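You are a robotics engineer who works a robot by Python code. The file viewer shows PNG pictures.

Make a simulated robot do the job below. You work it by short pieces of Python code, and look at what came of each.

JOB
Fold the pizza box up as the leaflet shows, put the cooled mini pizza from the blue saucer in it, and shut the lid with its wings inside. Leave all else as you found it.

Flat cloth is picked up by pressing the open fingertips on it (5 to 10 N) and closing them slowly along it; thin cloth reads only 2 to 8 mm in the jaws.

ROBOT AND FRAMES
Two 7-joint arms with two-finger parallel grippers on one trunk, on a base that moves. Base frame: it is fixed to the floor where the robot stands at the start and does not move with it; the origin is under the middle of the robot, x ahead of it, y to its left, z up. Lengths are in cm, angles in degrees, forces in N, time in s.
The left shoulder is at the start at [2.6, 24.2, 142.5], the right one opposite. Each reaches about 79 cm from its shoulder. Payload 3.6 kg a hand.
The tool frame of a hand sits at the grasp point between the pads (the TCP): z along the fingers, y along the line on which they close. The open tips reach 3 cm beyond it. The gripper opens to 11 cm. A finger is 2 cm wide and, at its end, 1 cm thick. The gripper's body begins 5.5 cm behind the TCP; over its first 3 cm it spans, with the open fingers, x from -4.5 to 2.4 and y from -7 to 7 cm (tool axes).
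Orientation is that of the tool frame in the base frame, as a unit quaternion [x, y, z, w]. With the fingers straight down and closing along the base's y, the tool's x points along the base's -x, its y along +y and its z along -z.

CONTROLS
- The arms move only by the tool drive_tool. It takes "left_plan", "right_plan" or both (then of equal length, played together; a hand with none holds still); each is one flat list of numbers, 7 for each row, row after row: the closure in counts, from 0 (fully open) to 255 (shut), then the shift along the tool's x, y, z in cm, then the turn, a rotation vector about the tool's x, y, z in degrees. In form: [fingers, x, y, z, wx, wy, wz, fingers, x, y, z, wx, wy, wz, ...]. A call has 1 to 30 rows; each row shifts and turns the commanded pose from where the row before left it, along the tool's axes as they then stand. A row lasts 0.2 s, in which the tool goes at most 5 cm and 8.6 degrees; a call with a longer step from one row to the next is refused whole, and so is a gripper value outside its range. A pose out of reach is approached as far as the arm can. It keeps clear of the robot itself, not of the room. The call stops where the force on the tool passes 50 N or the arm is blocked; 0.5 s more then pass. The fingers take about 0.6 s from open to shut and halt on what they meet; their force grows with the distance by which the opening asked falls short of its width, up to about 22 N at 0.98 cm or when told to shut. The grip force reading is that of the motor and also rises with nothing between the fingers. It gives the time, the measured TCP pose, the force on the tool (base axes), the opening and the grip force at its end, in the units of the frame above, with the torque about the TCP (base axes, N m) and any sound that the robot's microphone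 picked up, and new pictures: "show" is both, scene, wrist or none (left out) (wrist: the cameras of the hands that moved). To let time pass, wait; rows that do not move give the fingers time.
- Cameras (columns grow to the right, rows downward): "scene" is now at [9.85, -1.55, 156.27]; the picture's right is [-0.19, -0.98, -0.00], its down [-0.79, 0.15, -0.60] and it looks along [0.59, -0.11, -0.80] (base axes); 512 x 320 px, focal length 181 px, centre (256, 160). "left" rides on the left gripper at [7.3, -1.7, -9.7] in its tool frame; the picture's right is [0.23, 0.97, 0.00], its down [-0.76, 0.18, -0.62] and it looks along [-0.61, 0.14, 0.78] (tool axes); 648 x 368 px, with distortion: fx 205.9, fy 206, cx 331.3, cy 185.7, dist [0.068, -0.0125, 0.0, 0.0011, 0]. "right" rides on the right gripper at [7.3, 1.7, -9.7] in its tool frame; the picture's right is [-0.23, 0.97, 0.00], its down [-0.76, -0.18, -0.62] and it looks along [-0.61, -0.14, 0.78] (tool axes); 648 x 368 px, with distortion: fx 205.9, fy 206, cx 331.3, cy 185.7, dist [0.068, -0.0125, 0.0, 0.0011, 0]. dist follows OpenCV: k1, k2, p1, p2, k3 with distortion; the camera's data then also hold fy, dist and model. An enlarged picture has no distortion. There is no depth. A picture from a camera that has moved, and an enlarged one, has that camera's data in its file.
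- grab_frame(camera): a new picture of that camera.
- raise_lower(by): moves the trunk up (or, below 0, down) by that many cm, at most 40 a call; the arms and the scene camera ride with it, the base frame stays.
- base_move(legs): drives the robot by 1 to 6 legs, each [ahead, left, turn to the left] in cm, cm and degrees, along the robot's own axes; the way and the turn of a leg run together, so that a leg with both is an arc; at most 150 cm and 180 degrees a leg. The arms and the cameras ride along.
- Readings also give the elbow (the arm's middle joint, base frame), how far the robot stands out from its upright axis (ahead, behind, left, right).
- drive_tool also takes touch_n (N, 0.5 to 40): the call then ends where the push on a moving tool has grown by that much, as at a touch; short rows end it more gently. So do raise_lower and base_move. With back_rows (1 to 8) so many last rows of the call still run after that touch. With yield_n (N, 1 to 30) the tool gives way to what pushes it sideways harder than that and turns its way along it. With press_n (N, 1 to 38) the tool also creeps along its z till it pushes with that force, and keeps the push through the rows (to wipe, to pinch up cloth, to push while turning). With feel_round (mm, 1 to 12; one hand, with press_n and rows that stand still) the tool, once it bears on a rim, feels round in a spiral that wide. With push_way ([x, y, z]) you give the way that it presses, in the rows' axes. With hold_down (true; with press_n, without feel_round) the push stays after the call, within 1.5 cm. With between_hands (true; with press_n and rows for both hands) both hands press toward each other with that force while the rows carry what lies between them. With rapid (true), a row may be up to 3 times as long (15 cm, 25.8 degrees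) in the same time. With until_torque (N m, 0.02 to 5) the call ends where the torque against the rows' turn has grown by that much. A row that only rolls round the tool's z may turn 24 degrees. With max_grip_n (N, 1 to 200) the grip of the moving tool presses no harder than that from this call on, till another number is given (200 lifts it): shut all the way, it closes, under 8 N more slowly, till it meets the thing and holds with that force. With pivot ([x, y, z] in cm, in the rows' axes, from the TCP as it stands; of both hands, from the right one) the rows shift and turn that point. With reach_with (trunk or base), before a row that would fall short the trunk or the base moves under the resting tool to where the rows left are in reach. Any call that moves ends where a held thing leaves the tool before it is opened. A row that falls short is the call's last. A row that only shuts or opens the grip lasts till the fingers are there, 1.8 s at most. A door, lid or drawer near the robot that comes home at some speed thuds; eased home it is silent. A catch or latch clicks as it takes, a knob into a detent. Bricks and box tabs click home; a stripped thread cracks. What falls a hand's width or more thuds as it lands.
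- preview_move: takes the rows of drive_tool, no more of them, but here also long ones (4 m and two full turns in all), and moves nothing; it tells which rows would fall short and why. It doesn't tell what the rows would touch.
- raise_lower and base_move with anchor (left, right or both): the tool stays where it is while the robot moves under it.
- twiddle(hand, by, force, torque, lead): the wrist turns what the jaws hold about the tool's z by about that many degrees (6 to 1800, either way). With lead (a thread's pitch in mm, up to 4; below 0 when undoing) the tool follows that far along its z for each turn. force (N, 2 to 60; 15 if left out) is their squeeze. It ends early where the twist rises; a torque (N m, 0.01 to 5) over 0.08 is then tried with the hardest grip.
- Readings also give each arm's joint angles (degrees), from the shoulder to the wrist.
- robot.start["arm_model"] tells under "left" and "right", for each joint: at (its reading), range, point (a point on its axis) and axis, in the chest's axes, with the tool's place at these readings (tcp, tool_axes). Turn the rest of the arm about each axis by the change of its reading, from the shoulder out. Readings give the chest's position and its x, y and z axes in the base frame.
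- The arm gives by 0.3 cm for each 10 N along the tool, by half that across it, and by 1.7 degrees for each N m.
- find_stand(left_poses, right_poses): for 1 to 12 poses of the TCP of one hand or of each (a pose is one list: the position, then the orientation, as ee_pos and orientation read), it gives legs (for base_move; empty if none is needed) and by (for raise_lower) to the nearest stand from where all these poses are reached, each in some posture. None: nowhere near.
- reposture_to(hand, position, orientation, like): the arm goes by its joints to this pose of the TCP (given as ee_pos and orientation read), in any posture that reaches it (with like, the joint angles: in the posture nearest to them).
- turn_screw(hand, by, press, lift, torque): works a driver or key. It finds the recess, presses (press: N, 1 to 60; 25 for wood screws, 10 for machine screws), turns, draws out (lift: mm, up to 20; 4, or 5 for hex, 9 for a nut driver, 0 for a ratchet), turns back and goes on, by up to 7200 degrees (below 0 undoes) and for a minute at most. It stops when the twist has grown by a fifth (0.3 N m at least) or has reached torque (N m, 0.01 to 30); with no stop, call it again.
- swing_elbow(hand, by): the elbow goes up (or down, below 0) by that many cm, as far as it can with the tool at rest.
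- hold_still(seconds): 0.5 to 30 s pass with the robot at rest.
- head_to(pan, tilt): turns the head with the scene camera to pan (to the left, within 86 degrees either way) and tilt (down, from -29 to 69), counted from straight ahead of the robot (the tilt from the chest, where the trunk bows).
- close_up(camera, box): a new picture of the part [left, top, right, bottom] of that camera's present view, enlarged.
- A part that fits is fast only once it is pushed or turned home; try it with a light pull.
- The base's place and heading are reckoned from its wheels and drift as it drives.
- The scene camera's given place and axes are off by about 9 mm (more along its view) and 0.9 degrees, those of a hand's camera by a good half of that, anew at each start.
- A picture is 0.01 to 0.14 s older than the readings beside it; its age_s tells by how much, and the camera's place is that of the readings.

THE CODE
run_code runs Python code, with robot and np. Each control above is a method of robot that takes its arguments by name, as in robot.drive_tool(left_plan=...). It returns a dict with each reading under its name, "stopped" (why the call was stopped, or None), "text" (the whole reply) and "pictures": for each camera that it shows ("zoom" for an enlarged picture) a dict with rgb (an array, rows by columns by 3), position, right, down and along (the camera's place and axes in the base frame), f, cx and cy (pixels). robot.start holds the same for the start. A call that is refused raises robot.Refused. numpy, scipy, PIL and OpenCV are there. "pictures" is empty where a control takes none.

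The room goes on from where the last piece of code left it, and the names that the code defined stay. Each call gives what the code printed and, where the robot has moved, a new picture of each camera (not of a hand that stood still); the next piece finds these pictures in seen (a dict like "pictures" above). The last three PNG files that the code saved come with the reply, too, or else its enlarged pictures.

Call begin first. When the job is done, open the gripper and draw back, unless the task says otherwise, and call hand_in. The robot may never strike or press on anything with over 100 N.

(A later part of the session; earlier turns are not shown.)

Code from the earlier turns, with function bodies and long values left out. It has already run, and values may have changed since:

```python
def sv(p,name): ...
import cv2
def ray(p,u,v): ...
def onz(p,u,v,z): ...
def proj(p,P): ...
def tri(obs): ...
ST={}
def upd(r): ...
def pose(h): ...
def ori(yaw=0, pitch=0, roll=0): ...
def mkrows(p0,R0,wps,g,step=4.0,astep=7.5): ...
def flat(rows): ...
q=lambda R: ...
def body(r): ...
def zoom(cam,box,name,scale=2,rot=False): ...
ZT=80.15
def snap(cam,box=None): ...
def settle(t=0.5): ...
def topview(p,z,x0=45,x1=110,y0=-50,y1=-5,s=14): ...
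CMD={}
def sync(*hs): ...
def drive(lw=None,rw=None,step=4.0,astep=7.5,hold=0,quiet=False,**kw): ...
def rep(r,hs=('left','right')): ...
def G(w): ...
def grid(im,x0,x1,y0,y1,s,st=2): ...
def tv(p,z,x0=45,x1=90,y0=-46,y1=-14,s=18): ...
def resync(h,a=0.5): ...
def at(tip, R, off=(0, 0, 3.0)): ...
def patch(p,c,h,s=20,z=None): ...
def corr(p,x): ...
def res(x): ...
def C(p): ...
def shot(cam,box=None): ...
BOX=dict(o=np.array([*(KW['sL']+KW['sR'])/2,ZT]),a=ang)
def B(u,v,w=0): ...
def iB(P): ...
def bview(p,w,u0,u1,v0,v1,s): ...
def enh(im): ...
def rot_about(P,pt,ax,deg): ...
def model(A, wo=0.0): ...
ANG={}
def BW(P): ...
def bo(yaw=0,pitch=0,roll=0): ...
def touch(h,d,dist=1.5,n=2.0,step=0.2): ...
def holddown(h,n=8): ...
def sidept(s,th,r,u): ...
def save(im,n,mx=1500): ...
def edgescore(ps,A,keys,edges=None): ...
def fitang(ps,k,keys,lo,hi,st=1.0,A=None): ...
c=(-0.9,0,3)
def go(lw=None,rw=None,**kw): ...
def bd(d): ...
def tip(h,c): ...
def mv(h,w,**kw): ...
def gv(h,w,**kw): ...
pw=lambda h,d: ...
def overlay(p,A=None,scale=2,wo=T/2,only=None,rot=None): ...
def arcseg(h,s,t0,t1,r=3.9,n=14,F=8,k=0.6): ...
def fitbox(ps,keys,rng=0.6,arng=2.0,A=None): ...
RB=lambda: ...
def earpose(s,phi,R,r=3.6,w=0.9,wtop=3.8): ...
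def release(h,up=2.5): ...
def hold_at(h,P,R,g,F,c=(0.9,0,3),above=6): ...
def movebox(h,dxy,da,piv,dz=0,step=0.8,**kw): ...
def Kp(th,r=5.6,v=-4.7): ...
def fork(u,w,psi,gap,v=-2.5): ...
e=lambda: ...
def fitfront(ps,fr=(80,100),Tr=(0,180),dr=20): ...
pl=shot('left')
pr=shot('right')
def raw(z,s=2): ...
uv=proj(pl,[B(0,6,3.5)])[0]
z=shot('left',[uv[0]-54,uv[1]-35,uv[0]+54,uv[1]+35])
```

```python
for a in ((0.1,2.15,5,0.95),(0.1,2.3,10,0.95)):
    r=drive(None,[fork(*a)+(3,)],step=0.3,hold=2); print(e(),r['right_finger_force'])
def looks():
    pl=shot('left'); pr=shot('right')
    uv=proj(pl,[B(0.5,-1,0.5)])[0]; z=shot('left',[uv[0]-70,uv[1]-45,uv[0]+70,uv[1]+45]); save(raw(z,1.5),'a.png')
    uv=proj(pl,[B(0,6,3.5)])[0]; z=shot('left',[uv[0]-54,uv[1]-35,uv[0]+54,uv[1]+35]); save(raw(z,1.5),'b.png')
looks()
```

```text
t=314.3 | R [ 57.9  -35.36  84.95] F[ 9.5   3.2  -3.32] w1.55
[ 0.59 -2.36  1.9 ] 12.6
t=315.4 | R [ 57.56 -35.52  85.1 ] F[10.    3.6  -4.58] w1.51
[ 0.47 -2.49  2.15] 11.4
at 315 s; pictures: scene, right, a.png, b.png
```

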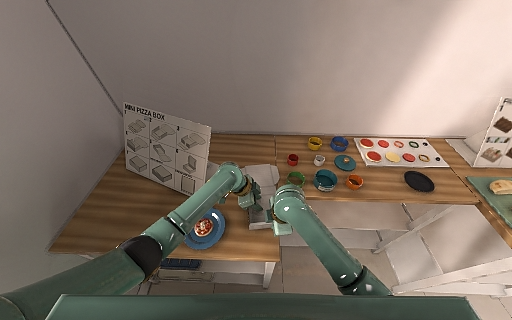

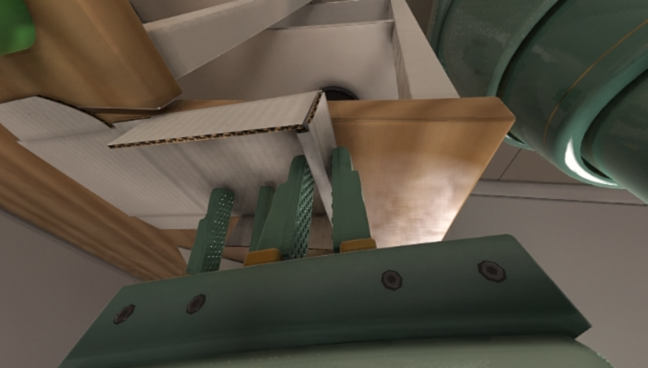

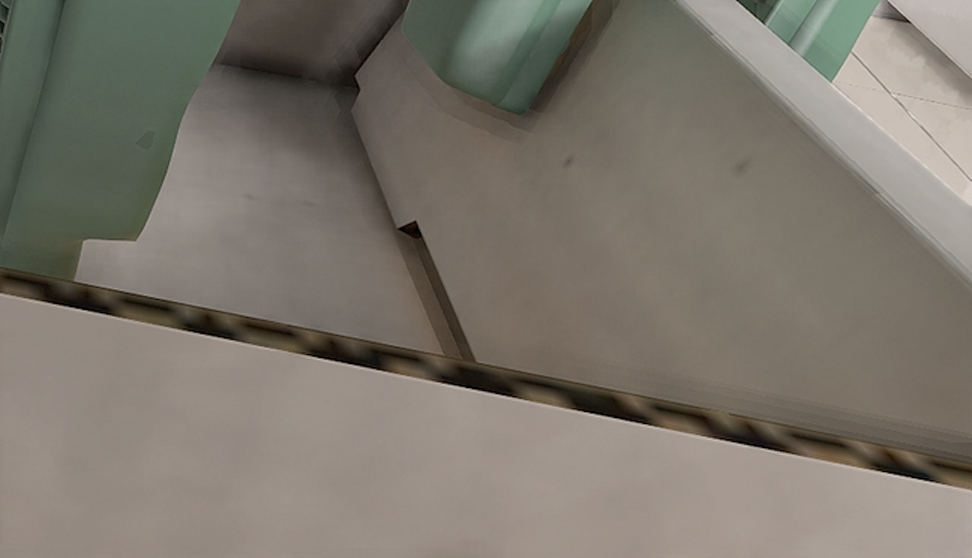

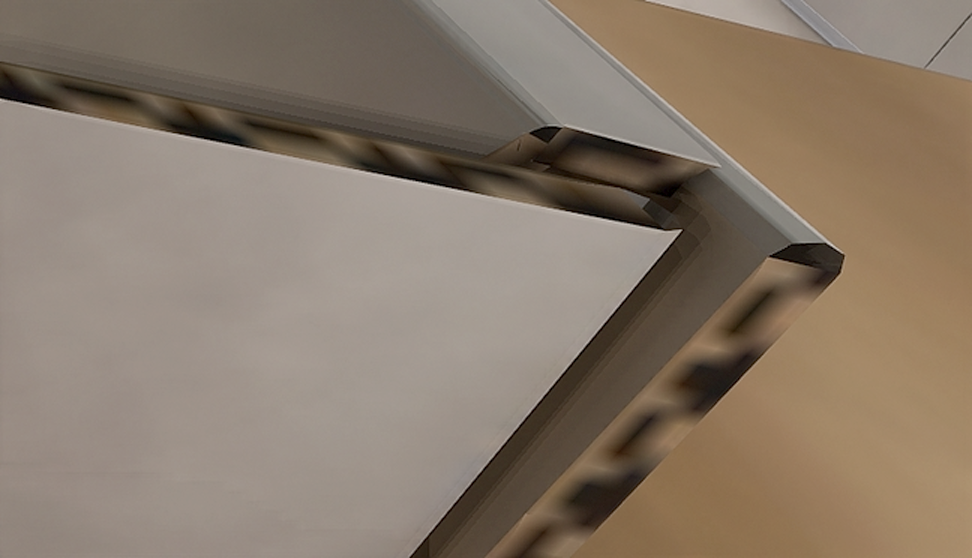

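```python
r=drive(None,[fork(0.85,2.0,3,1.9)+(3,)],step=0.3,hold=1); print(e(),r['right_finger_force'])
r=drive(None,[fork(1.2,0.75,-3,2.25)+(4,)],step=0.3,hold=2); print(e(),r['right_finger_force'])
r=drive(None,[fork(0.5,0.85,0,1.3)+(3,)],step=0.3,hold=2); print(e(),r['right_finger_force'])
r=drive(None,[fork(0.0,1.0,4,0.6)+(3,)],step=0.3,hold=2); print(e(),r['right_finger_force'])
looks()
```

```text
t=316.4 | R [ 58.   -35.67  85.  ] F[2.1 1.6 0.7] w1.94
[ 0.73 -2.7   1.92] 0.6
t=317.8 | R [ 58.52 -35.42  84.04] F[1.73 0.24 7.55] w2.41
[ 1.21 -2.5   0.85] 3.5
t=318.9 | R [ 58.24 -35.43  84.02] F[ 4.53 -0.46  3.66] w1.73
[ 0.77 -2.49  0.89] 10.1
t=320.2 | R [ 57.84 -35.5   84.12] F[6.05 0.31 1.33] w1.05
[ 0.19 -2.5   1.03] 11.1
at 320 s; pictures: scene, right, a.png, b.png
```

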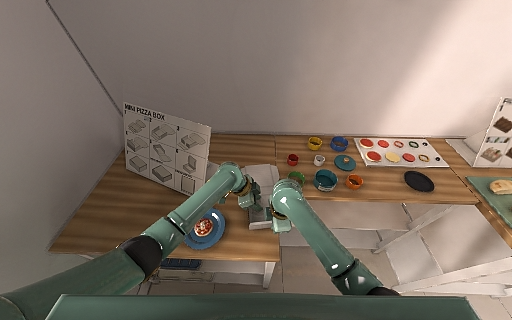

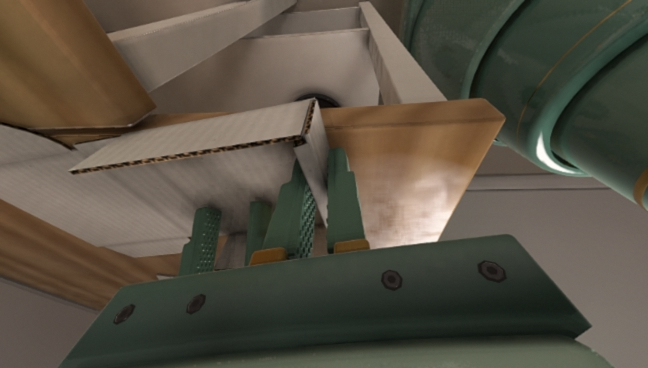

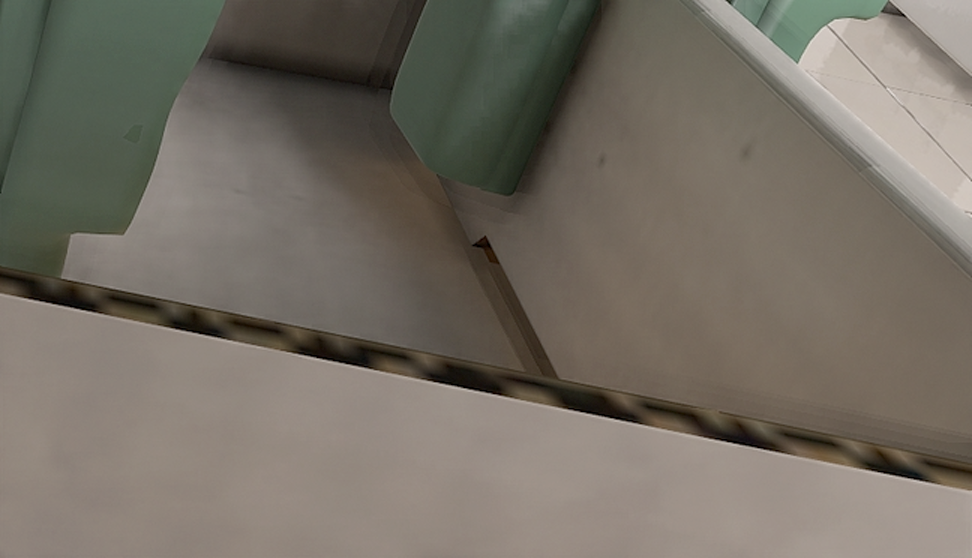

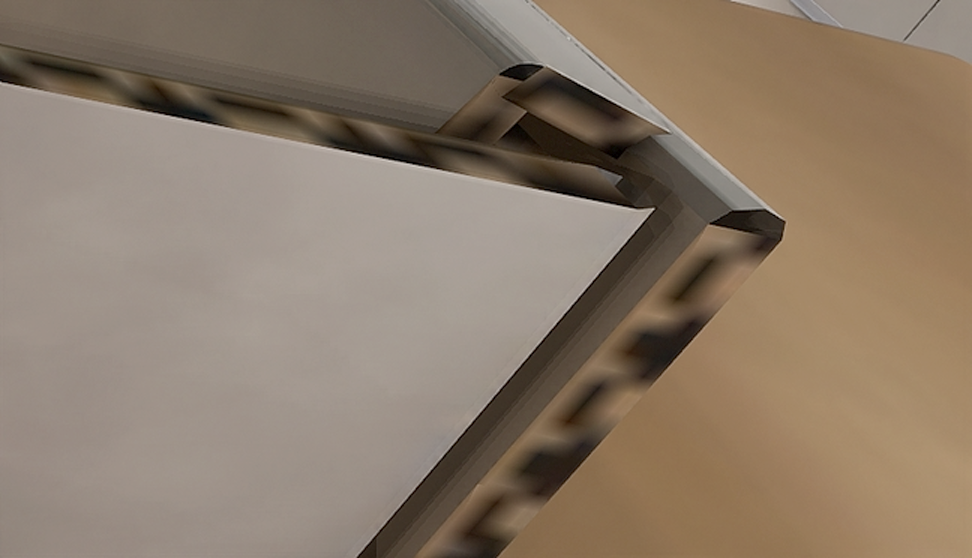

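```python
r=drive(None,[fork(-0.2,0.95,0,0.2)+(3,)],step=0.3,hold=2); print(e(),r['right_finger_force'])
r=drive(None,[fork(-0.2,0.7,-2,0.2)+(3,)],step=0.3,hold=2); print(e(),r['right_finger_force'])
looks()
```

```text
t=321.3 | R [ 57.88 -35.5   84.01] F[ 1.05 -1.32  4.8 ] w0.88
[-0.07 -2.5   0.87] 22.3
t=322.4 | R [ 57.94 -35.49  84.15] F[-3.42 -3.06  9.83] w0.87
[-0.07 -2.5   1.  ] 22.3
at 322 s; pictures: scene, right, a.png, b.png
```

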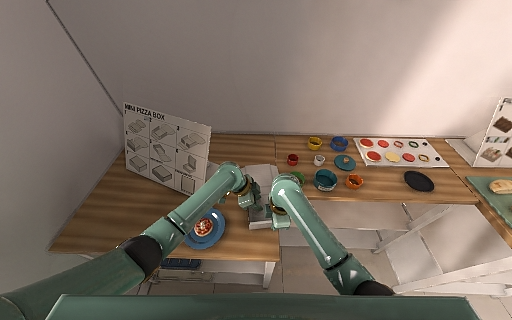

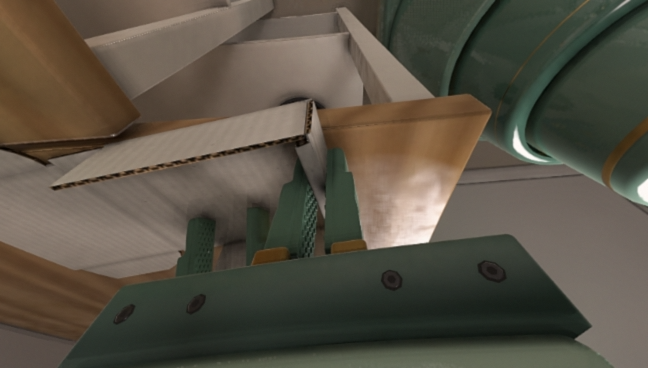

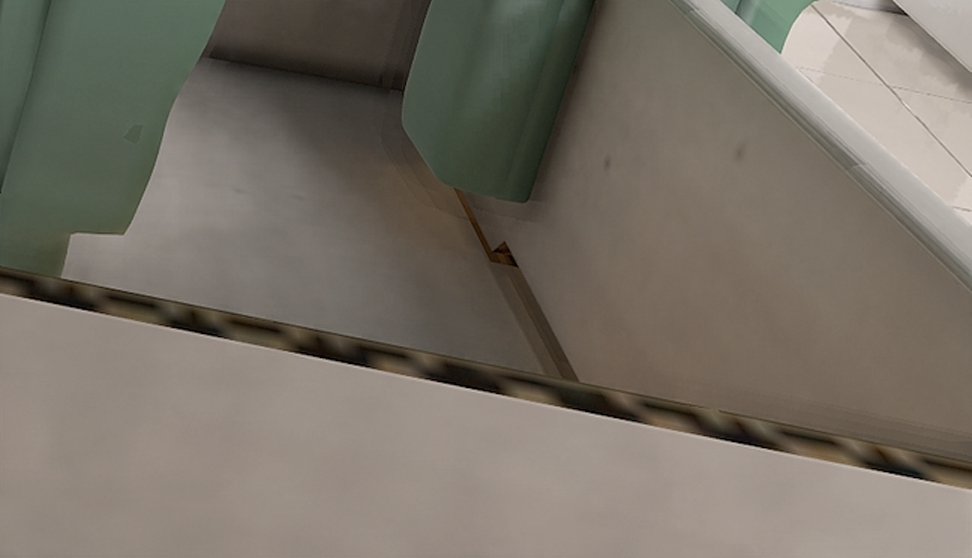

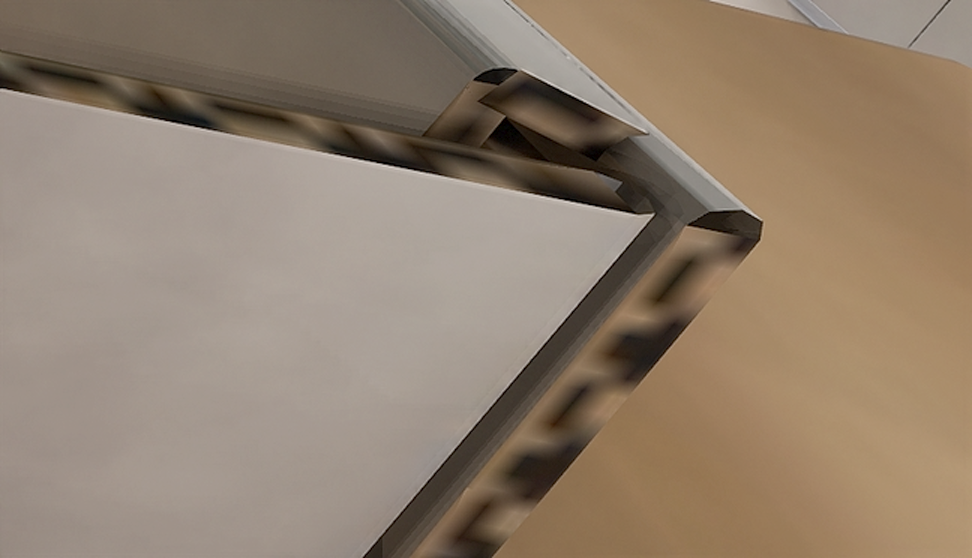

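```python
r=drive(None,[fork(-0.2,0.9,0,0.45)+(3,)],step=0.3,hold=2); print(e(),r['right_finger_force'])
release('left',6.5)
Rl=bo(-90,25,0)
go([(at(B(6,4.5,8),Rl,(0.9,0,3)),Rl,255),(at(B(-0.25,4.2,7),Rl,(0.9,0,3)),Rl),(at(B(-0.25,4.2,5.0),Rl,(0.9,0,3)),Rl)],None,hold=1)
touch('left',[0,0,-1]); print(tip('left',(0.9,0,3)))
P,R=CMD['left']
r=drive([(P,None,None,8)],None,press_n=15,push_way=pw('left',[0,0,-1])); print(tip('left',(0.9,0,3)))
def lookr():
    pr=shot('right'); uv=proj(pr,[B(0,-6,3.0)])[0]; z=shot('right',[uv[0]-54,uv[1]-30,uv[0]+54,uv[1]+31]); save(raw(z,1.5),'a.png')
    pl=shot('left');uv=proj(pl,[B(0,6,3.5)])[0]; z=shot('left',[uv[0]-54,uv[1]-35,uv[0]+54,uv[1]+35]); save(raw(z,1.5),'b.png')
lookr()
```

```text
t=323.5 | R [ 57.88 -35.53  84.19] F[6.38 1.59 3.39] w0.93
[-0.03 -2.53  1.05] 9.4
  !! left off by 1.17
t=327.1 | L [ 56.85 -28.24  88.39] F[ 0.6 -0.2  0.3] w0.0
t=328.8 | L [ 57.06 -28.14  87.51] F[-0.6  0.2 -0.9] w0.0
   > stopped in row 6 (left hand): the force on the tool changed by as much as was asked; the commanded pose now lies on the row's line, as far along as the tool got
[-0.37  4.17  4.26]
t=330.7 | L [ 57.07 -28.27  87.35] F[-2.58  1.78 13.91] w0.0
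   > heard: click, click
[-0.37  4.01  4.1 ]
at 331 s; pictures: scene, left, a.png, b.png
```

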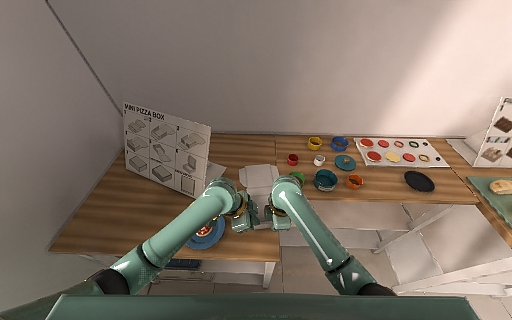

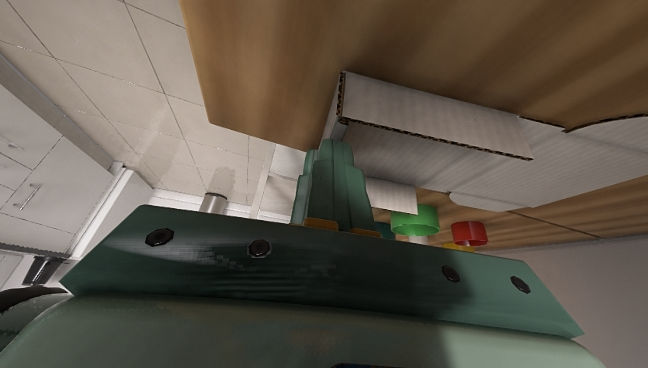

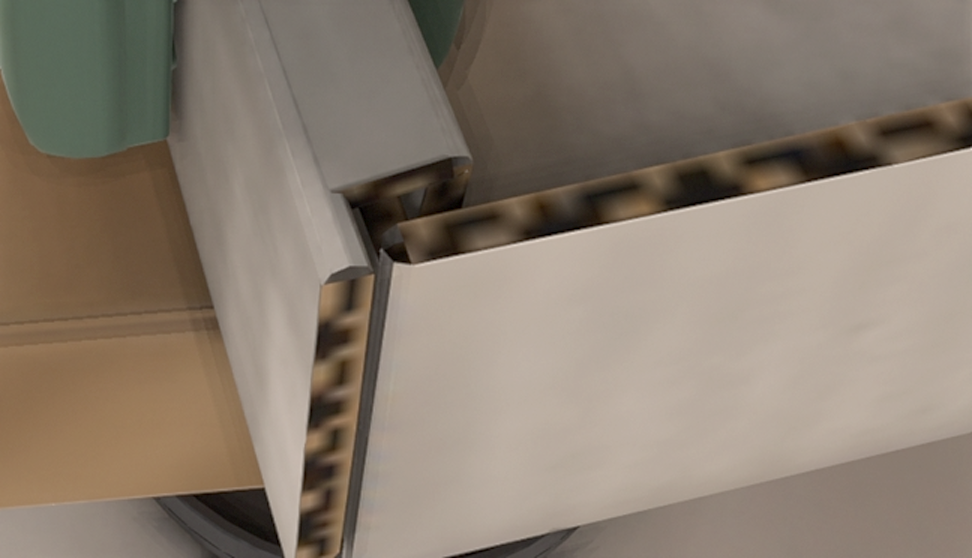

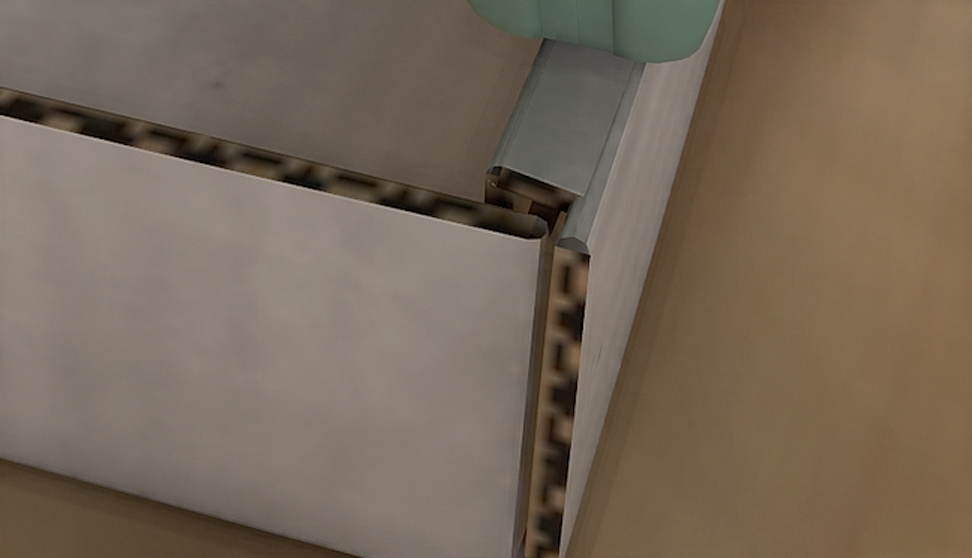

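```python
r=drive(None,[(CMD['right'][0],None,G(3),3)],hold=1); sync('right')
P,R=CMD['left']
r=drive([(P,None,None,7)],None,press_n=24,push_way=pw('left',[0,0,-1])); print(tip('left',(0.9,0,3)))
release('left',3)
go(None,[(CMD['right'][0]+[0,0,6],None)])
go([([54,-12,97],bo(-60,15,0))],[(at(B(5,0,7),bo(150,0,0))+[0,-3,0],bo(120,0,0),G(6))],hold=1)
pr=shot('right'); uv=proj(pr,[B(0,0,1.5)])[0]; print(uv)
z=shot('right',[uv[0]-80,max(0,uv[1]-70),uv[0]+80,uv[1]+70]); save(raw(z),'a.png')
```

```text
t=332.5 | R [ 57.82 -35.41  84.12] F[ 0.14  0.06 -0.45] w3.02
t=334.1 | L [ 57.06 -28.23  87.27] F[-0.63  2.95 21.95] w0.0
[-0.36  4.04  4.03]
  !! left off by 1.02
t=336.8 | R [ 57.85 -35.51  90.28] F[ 1.5 -0.2 -0.4] w3.02
t=338.4 | L [ 53.92 -12.24  96.88] F[-0.3 -0.1 -0.5] w0.0 | R [ 62.94 -35.01  90.11] F[ 0.2  0.3 -0.4] w6.02
[359.09 167.04]
at 338 s; pictures: scene, right, left, a.png
```

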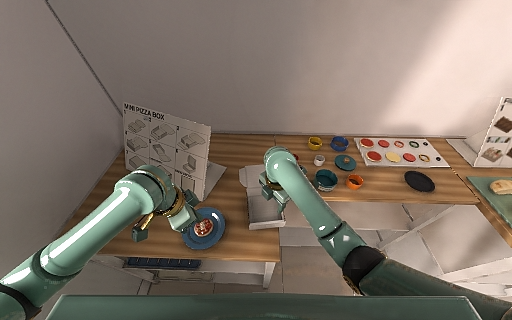

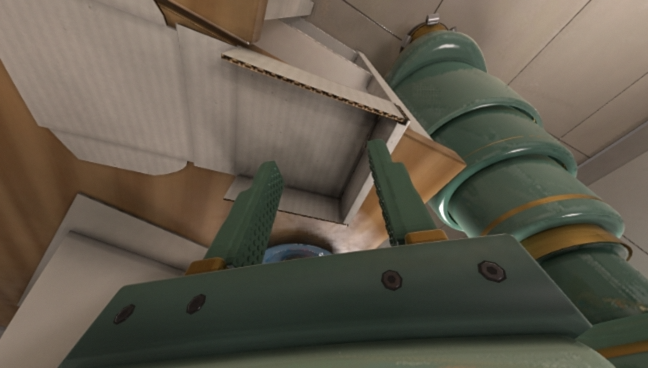

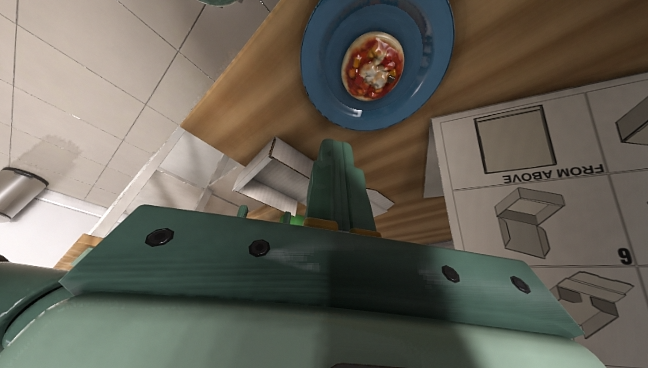

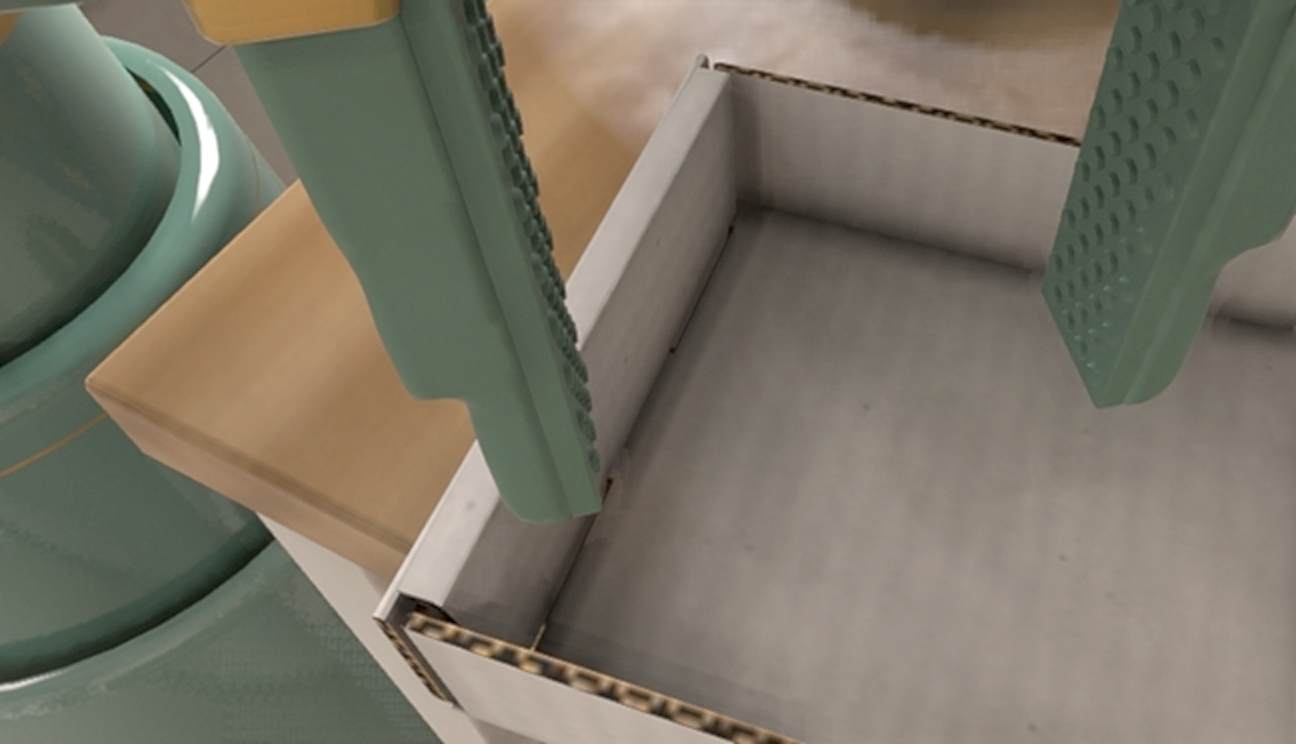

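```python
ANG.update(sL=90,sR=90,eL=90,eR=90,f=90,t=90,i=90)
R=bo(0,0,0)
go(None,[(at(B(8,-12,9),R),R,G(3))])
ps=shot('scene',[220,155,300,245]); fitbox([ps],['l','wL','b','t','sL'],0.5,1.5)
go(None,[(at(B(8,-6.15,7),R),R,G(3)),(at(B(8,-6.15,1.6),R),R)],hold=1)
r=drive(None,[(CMD['right'][0],None,255,5)],max_grip_n=10)
def boxto(h,o,a,**kw):
    piv=BOX['o'].copy(); return movebox(h,np.array(o)-piv[:2],a-BOX['a'],piv,**kw)
boxto('right',[49,-32.0],5.0); boxto('right',[44.3,-31.2],-1.8)
r=drive(None,[(CMD['right'][0],None,G(3),4)],max_grip_n=200); sync('right')
go(None,[(CMD['right'][0]+[0,0,6],None),([58,-50,94],bo(70,30,0),255)],hold=1)
ps=shot('scene',[215,175,305,285]); fitbox([ps],['l','wL','wR','b','t'],0.6,2.0); save(overlay(ps),'a.png')
```

```text
t=342.3 | R [ 67.46 -43.46  92.02] F[ 0.4 -0.3  0.5] w3.02
box shift [-0.02 -0.19 -1.05] {'o': array([ 57.99, -32.75,  80.15]), 'a': np.float64(6.316666666666666)}
t=343.8 | R [ 66.8  -38.13  84.65] F[ 0.5 -0.2  0.4] w3.02
t=345.9 | R [ 66.79 -38.09  84.67] F[ 0.    0.06 -0.01] w0.24
t=348.7 | R [ 57.33 -37.21  84.88] F[-0.1  0.8  0.6] w0.22
t=351.0 | R [ 52.09 -37.57  84.82] F[ 0.2 -0.1  3.4] w0.22
t=352.1 | R [ 52.24 -37.62  84.8 ] F[-0.51  0.04  0.57] w3.03
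t=355.9 | R [ 57.94 -50.03  93.89] F[0.  1.2 0.7] w0.02
box shift [0.27 0.18 0.17] {'o': array([ 44.57, -31.04,  80.15]), 'a': np.float64(-1.633333333333333)}
at 356 s; pictures: scene, right, a.png
```

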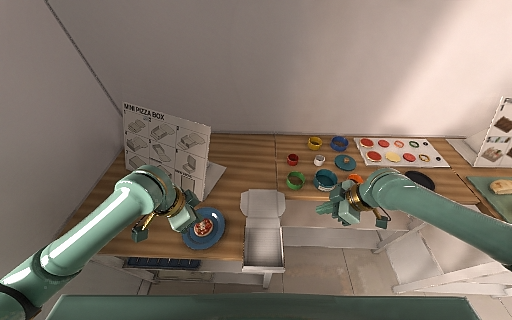

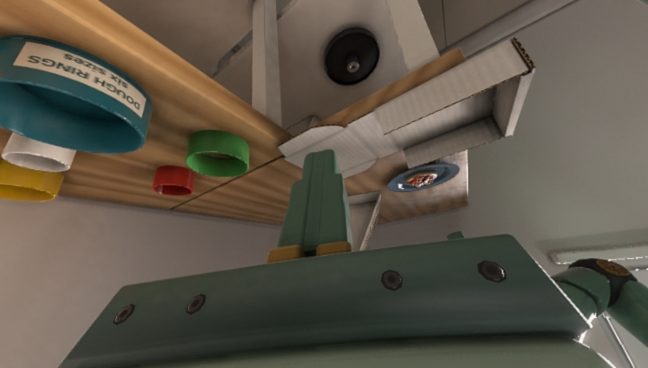

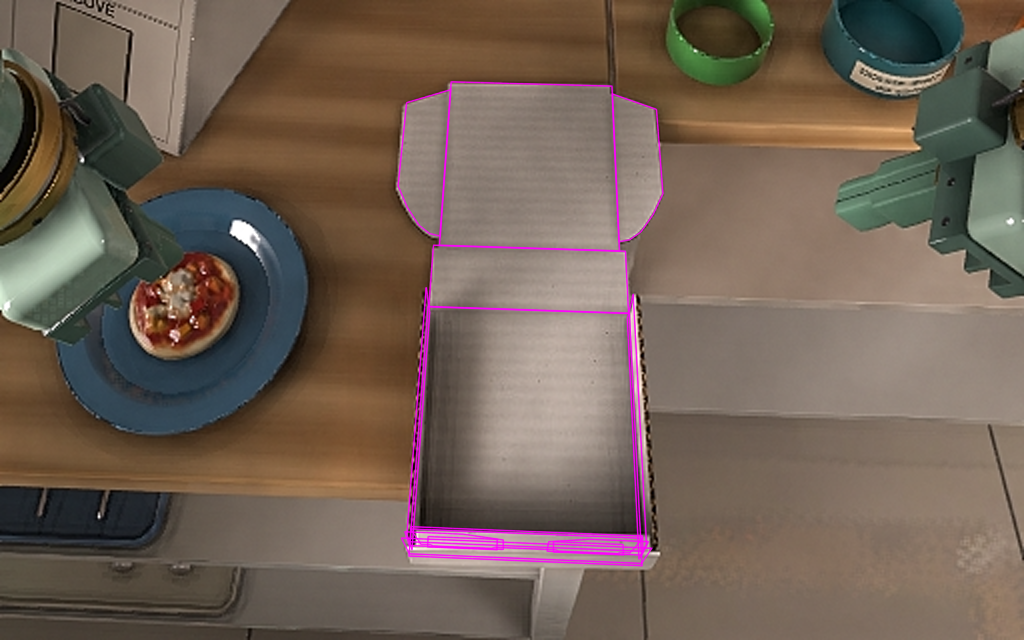

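```python
pr=shot('right'); uv=proj(pr,[B(3,0,2.0)])[0]; print(uv)
z=shot('right',[uv[0]-80,max(0,uv[1]-70),uv[0]+80,uv[1]+60]); save(overlay(z,only=['f','sL','sR','t','base']),'a.png')
z2=shot('scene',[232,232,298,278]); save(raw(z2),'b.png')
A=dict(ANG)
for k in ('sL','sR'): print(k,fitang([z,z2,ps],k,[k],78,95,0.5,A))
print(fitang([z,z2,ps],'f',['f','t'],75,95,0.5,A))
```

```text
[467.36 113.27]
sL 92.0
sR 88.5
88.0
at 356 s; pictures: a.png, b.png
```

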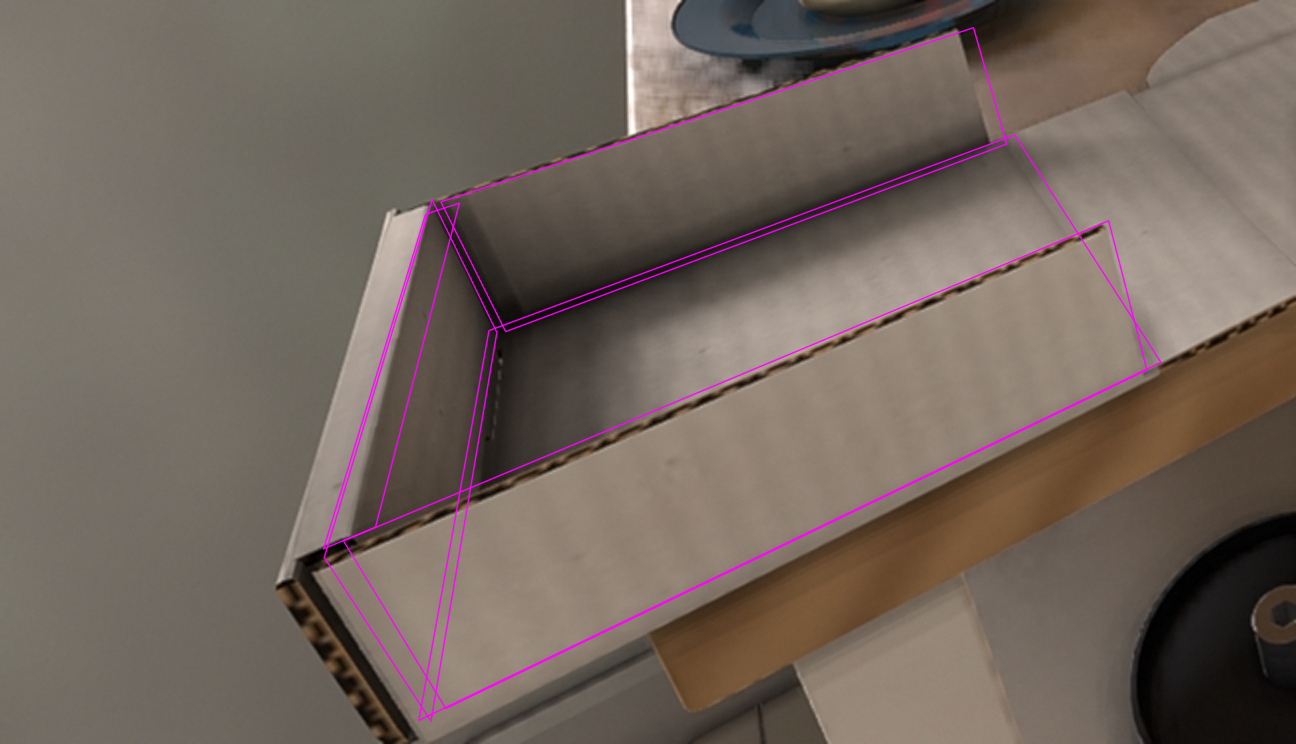

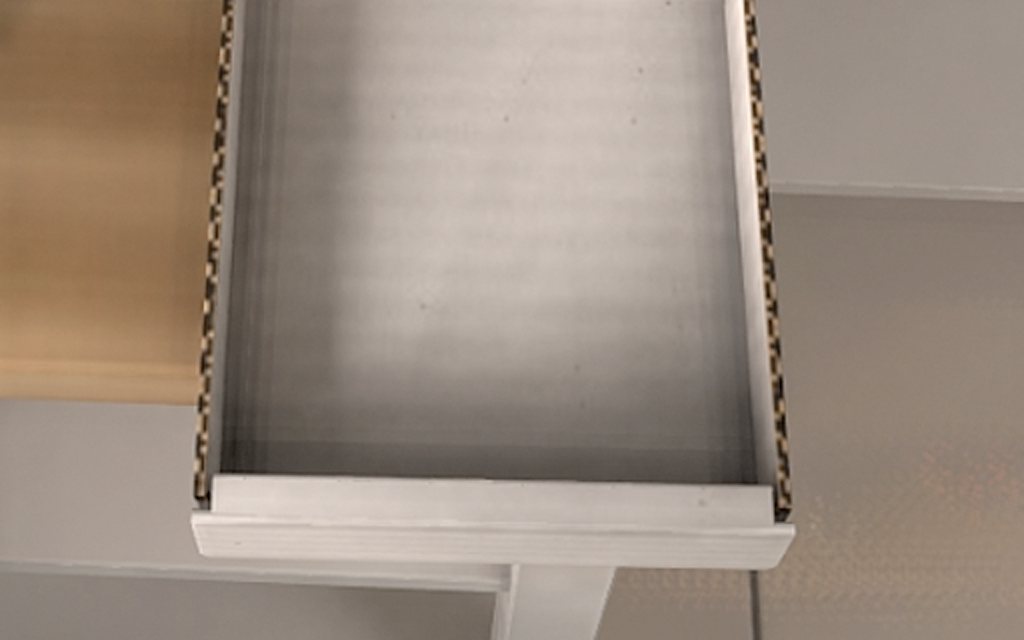

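```python
ANG.update(f=88,sL=89,sR=89)
def boxpts(x0,x1,y0,y1,z0,z1,st=1.0):
    g=[np.linspace(a,b,max(2,int(abs(b-a)/st)+1)) for a,b in((x0,x1),(y0,y1),(z0,z1))]
    return np.array(np.meshgrid(*g)).reshape(3,-1).T
def handpts(h):
    cy=1.7 if h=='right' else -1.7
    P=[boxpts(-2.4,2.4,-7,7,-8.5,-5.5),boxpts(-2.6,2.6,-5.5,5.5,-12.5,-8.5),boxpts(-4.6,-2.4,-2.6,2.6,-11,-5.5),boxpts(5.3,9.8,cy-2.3,cy+2.3,-12.5,-8.5)]
    a=np.linspace(0,2*np.pi,16,endpoint=False)
    P+=[np.array([[4.6*np.cos(t),4.6*np.sin(t),z] for t in a for z in np.arange(-24,-12,1.5)])]
    return np.concatenate(P)
HP={h:handpts(h) for h in('left','right')}
from scipy.spatial import cKDTree
def cyl(cx,cy,r,h): return np.array([[cx+q*np.cos(t),cy+q*np.sin(t),ZT+z] for t in np.linspace(0,6.28,40) for q in (r,r/2) for z in np.linspace(0,h,4)])
A0,A1,D=np.array([67.5,-7.8,ZT]),np.array([80.7,-14,107]),np.array([15.5,36.5,0])
OBS=dict(green=cyl(76.7,-45.3,3.5,3.5),red=cyl(88.3,-45.7,2.5,3.5),teal=cyl(76.7,-58,5,4.5),saucer=cyl(57,-10.2,7.4,2.5),
  leaf=np.array([A0+(A1-A0)*s+D*t for s in np.linspace(0,1,30) for t in np.linspace(0,1,30)]))
OT={k:cKDTree(v) for k,v in OBS.items()}
def clear(h,wps,other=None):
    out={}
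    for wp in wps:
        Q=np.array(wp[0])+wp[1].apply(HP[h])
        for k,t in OT.items(): out[k]=min(out.get(k,99),t.query(Q)[0].min())
        out['zmin']=min(out.get('zmin',99),Q[:,2].min()-ZT)
        o='left' if h=='right' else 'right'; Po,Ro=other if other is not None else pose(o)
        out['hand']=min(out.get('hand',99),cKDTree(np.array(Po)+Ro.apply(HP[o])).query(Q)[0].min())
    print(h,{k:round(float(v),1) for k,v in out.items() if v<8})
def wingpt(s,th,r,u):
    t=np.radians(th); return B(u,s*(5.72+r*np.cos(t)+0.125*np.sin(t)),0.125+r*np.sin(t)-0.125*np.cos(t))
Rl=bo(-90,25,0); R=bo(83,40,0); u=21.2
hp=(at(B(22,1.0,0.25),Rl,(0.9,0,3)),Rl)
w0=[(at(B(u,-11,3),R,c),R),(at(B(u,-11,-1.5),R,c),R),(at(B(u,-7.9,-1.5),R,c),R)]
w1=[(at(B(u,-7.7,0.6),R,c),R)]+[(at(wingpt(-1,t,2.3,u),R,c),R) for t in (35,50,65,80,95)]
clear('left',[hp]); clear('right',w0+w1,hp); print('edge',iB([66,-37.3,ZT]))
```

```text
left {'saucer': 4.9, 'leaf': 7.7, 'zmin': 6.9}
right {'green': 2.1, 'teal': 2.5, 'zmin': 0.4, 'hand': 7.7}
edge [21.6  -5.65  0.  ]
at 356 s; pictures: none, as the robot has not moved
```

```python
go([(at(B(20,6,10),Rl),Rl,G(5))],None)
hold_at('left',B(22,1.0,0.25),Rl,G(5),20)
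go(None,w0,hold=1,step=2); print(tip('right',c))
r=drive(None,w1,step=0.5,hold=2); print(tip('right',c))
p1=shot('scene',[225,175,305,240]); pl1=shot('left'); pr1=shot('right')
r=drive(None,[(at(wingpt(-1,t,2.3,u),R,c),R) for t in (80,65,50)]+[(at(B(u,-11,2.5),R,c),R)],step=0.7,hold=2)
p2=shot('scene',[225,175,305,240]); pl2=shot('left'); pr2=shot('right')
a1=fitang([p1,pl1,pr1],'wR',['wR'],70,110); o1=overlay(p1,only=['wR','l'])
print(a1,fitang([p2,pl2,pr2],'wR',['wR'],30,80))
save(np.hstack([o1,overlay(p2,only=['wR','l'])]),'a.png')
```

```text
t=357.7 | L [ 64.8  -24.25  93.21] F[ 0.5 -0.4  0.2] w5.07
t=360.6 | L [ 66.68 -30.04  83.49] F[-0.4  1.   2.1] w5.06
   > stopped in row 6 (left hand): the force on the tool changed by as much as was asked; the commanded pose now lies on the row's line, as far along as the tool got
touch left [22.07  1.18  0.24]
t=361.9 | L [ 66.69 -30.02  83.44] F[-3.11  0.75 15.91] w5.06
t=364.6 | R [ 65.13 -42.11  80.46] F[-0.7 -2.7 -0.8] w0.02
[21.17 -7.88 -1.41]
t=368.0 | R [ 65.   -39.93  84.23] F[ 0.07 -4.52 -1.95] w0.02
[20.99 -5.71  2.35]
t=370.3 | R [ 65.02 -45.05  84.36] F[-0.07  0.06 -0.59] w0.02
99.0 59.0
at 370 s; pictures: scene, right, left, a.png
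```

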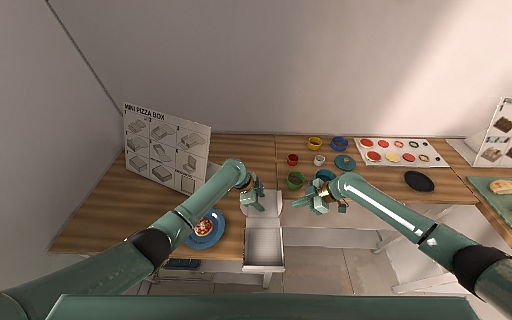

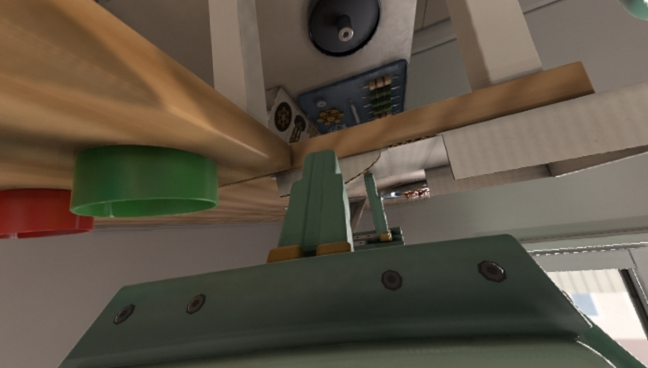

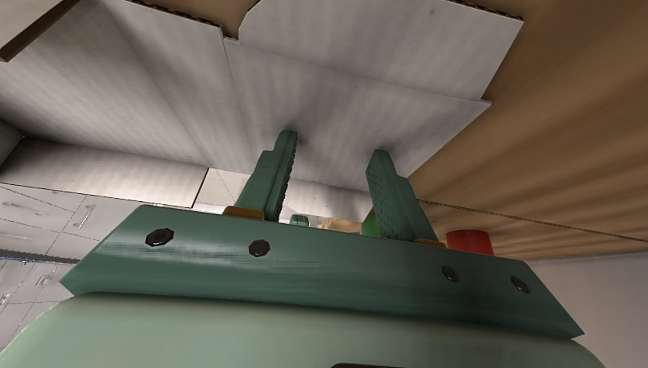

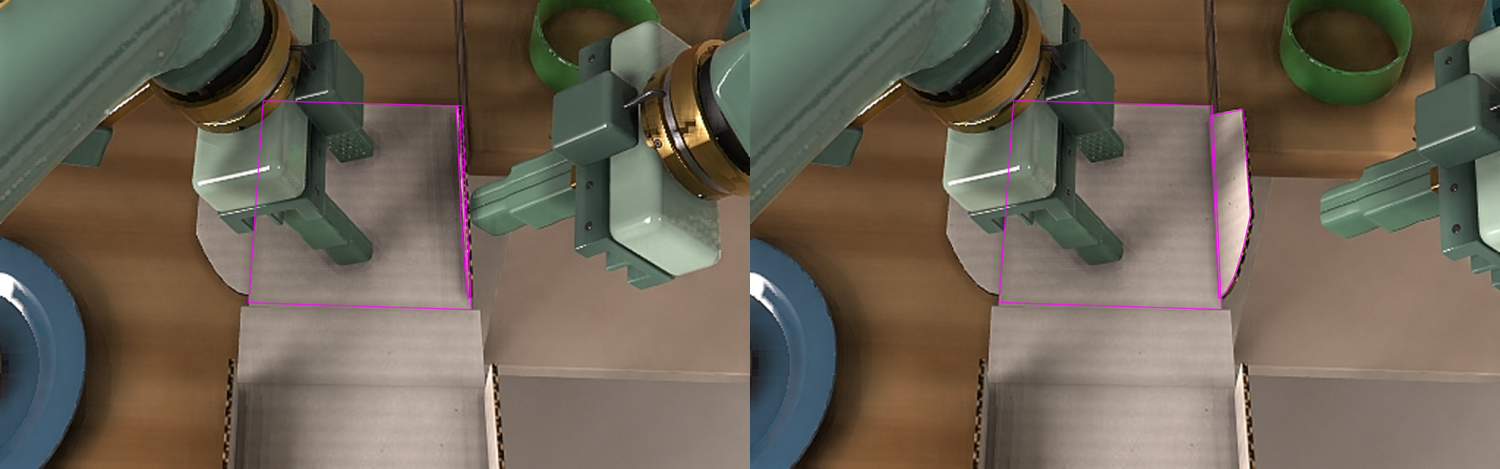

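```python
release('left',4)
Rp=bo(0,0,-6); cp=(0,1.75,3); u=23.0
Rr=bo(90,30,0); hp=(at(B(22.5,-2.6,0.25),Rr,(0.9,0,3)),Rr)
wl=[(at(B(u,9.3,4),Rp,cp),Rp,G(3.5)),(at(B(u,9.3,0.7),Rp,cp),Rp)]
clear('left',wl+[(at(B(u,7.3,2.5),Rp,cp),Rp)],hp); clear('right',[hp],wl[1])
go([(at(B(20,9,6),Rl),Rl),wl[0]],None)
go(None,[(at(B(21,-10,7),Rr),Rr)])
hold_at('right',B(22.5,-2.6,0.25),Rr,G(5),30)
go([wl[1]],None,hold=2)
touch('left',[0,0,-1],n=3); r=settle(); rep(r); print(tip('left',cp)); sync('left')
pl=shot('left'); uv=proj(pl,[B(u,8.75,0.2)])[0]
z=shot('left',[uv[0]-70,uv[1]-50,uv[0]+70,uv[1]+60]); save(overlay(z,only=['wL','l']),'a.png')
```

```text
!! left off by 0.99
left {'saucer': 6.9, 'leaf': 6.3, 'hand': 2.2}
right {'green': 4.2, 'zmin': 5.8, 'hand': 3.6}
t=375.4 | L [ 67.93 -23.92  87.28] F[-0.4  0.2  0.2] w3.47
t=376.9 | R [ 65.2  -43.1   89.91] F[-0.7 -0.7  0.3] w0.02
t=380.1 | R [ 66.99 -34.88  83.39] F[-0.7  0.3  0.5] w4.98
   > stopped in row 6 (right hand): the force on the tool changed by as much as was asked; the commanded pose now lies on the row's line, as far along as the tool got
touch right [22.51 -2.47  0.19]
t=381.3 | R [ 67.13 -34.84  83.41] F[-3.18 -3.39 21.78] w4.96
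t=383.0 | L [ 67.93 -24.02  84.08] F[ 0.25 -0.06 -0.29] w3.47
t=384.9 | L [ 67.97 -24.03  83.38] F[0.4 0.1 0.3] w3.43
   > stopped in row 7 (left hand): the force on the tool changed by as much as was asked; the commanded pose now lies on the row's line, as far along as the tool got
t=385.4 | L [ 67.97 -24.03  83.38] F[ 0.32 -0.79  1.78] w3.43 | R [ 67.13 -34.84  83.41] F[-4.43 -4.04 29.54] w4.96
[23.21  9.1   0.06]
at 385 s; pictures: scene, right, left, a.png
```

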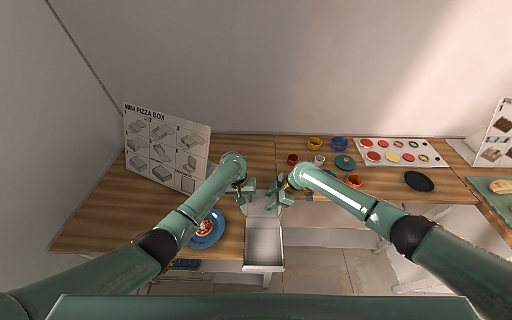

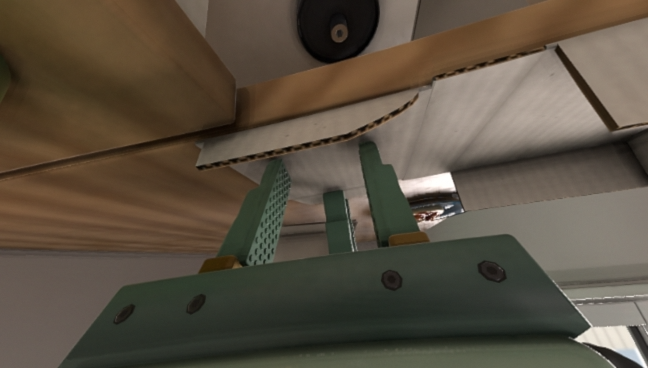

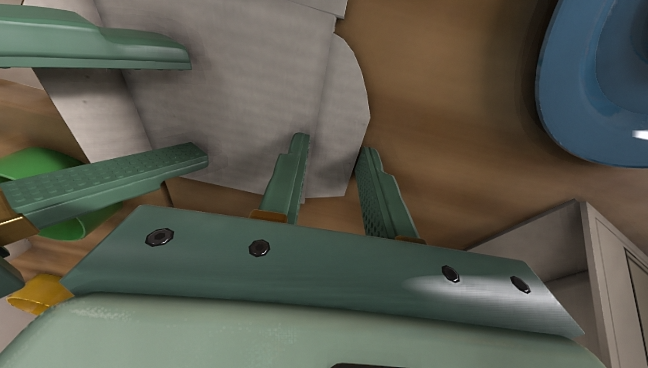

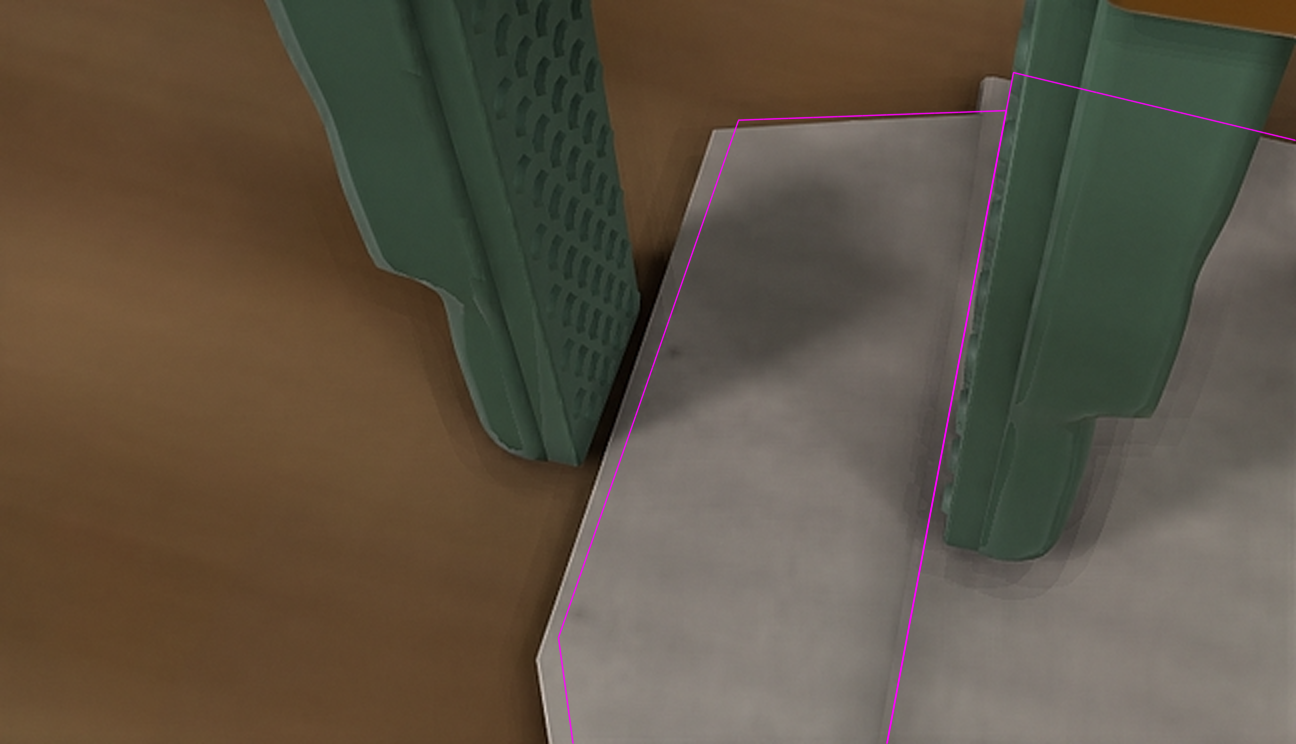

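```python
fitbox([z,pl],['wL','l'],0.4,0.5)
P,R=CMD['left']
r=mv('left',[(P+bd([0,-0.25,-0.12]),None,None,4)],press_n=15,push_way=pw('left',bd([0,-1,0])),hold=3); print(tip('left',cp))
for t0,t1,F in ((0,14,15),(14,25,15),(25,35,14),(35,45,12)):
    r=arcseg('left',1,t0,t1,r=3.03,n=4,F=F,k=0.6); tp=tip('left',cp); print(tp, np.hypot(tp[1]-5.72,tp[2]))
    if np.hypot(tp[1]-5.72,tp[2])<2.3: break
pl=shot('left'); uv=proj(pl,[B(u,8,1.5)])[0]
z=shot('left',[uv[0]-70,uv[1]-50,uv[0]+70,uv[1]+60])
print(fitang([pl,z],'wL',['wL'],0,70)); save(overlay(z,only=['wL','l']),'a.png')
```

```text
box shift [ 0.01  0.3  -0.21] {'o': array([ 44.58, -30.72,  80.15]), 'a': np.float64(-1.8416666666666663)}
t=387.2 | L [ 68.   -24.39  83.17] F[-2.87 15.21  6.04] w3.78
[23.21  8.58 -0.11]
t=388.6 | L [ 67.96 -24.46  83.58] F[-0.7 13.6 -0.9] w3.77
[23.16  8.5   0.29] 2.793650022332856
t=390.0 | L [ 68.01 -25.61  84.46] F[-1.  -0.8  0. ] w3.47
[23.28  7.28  1.14] 1.9325045891925428
2.0
at 390 s; pictures: scene, left, a.png
```

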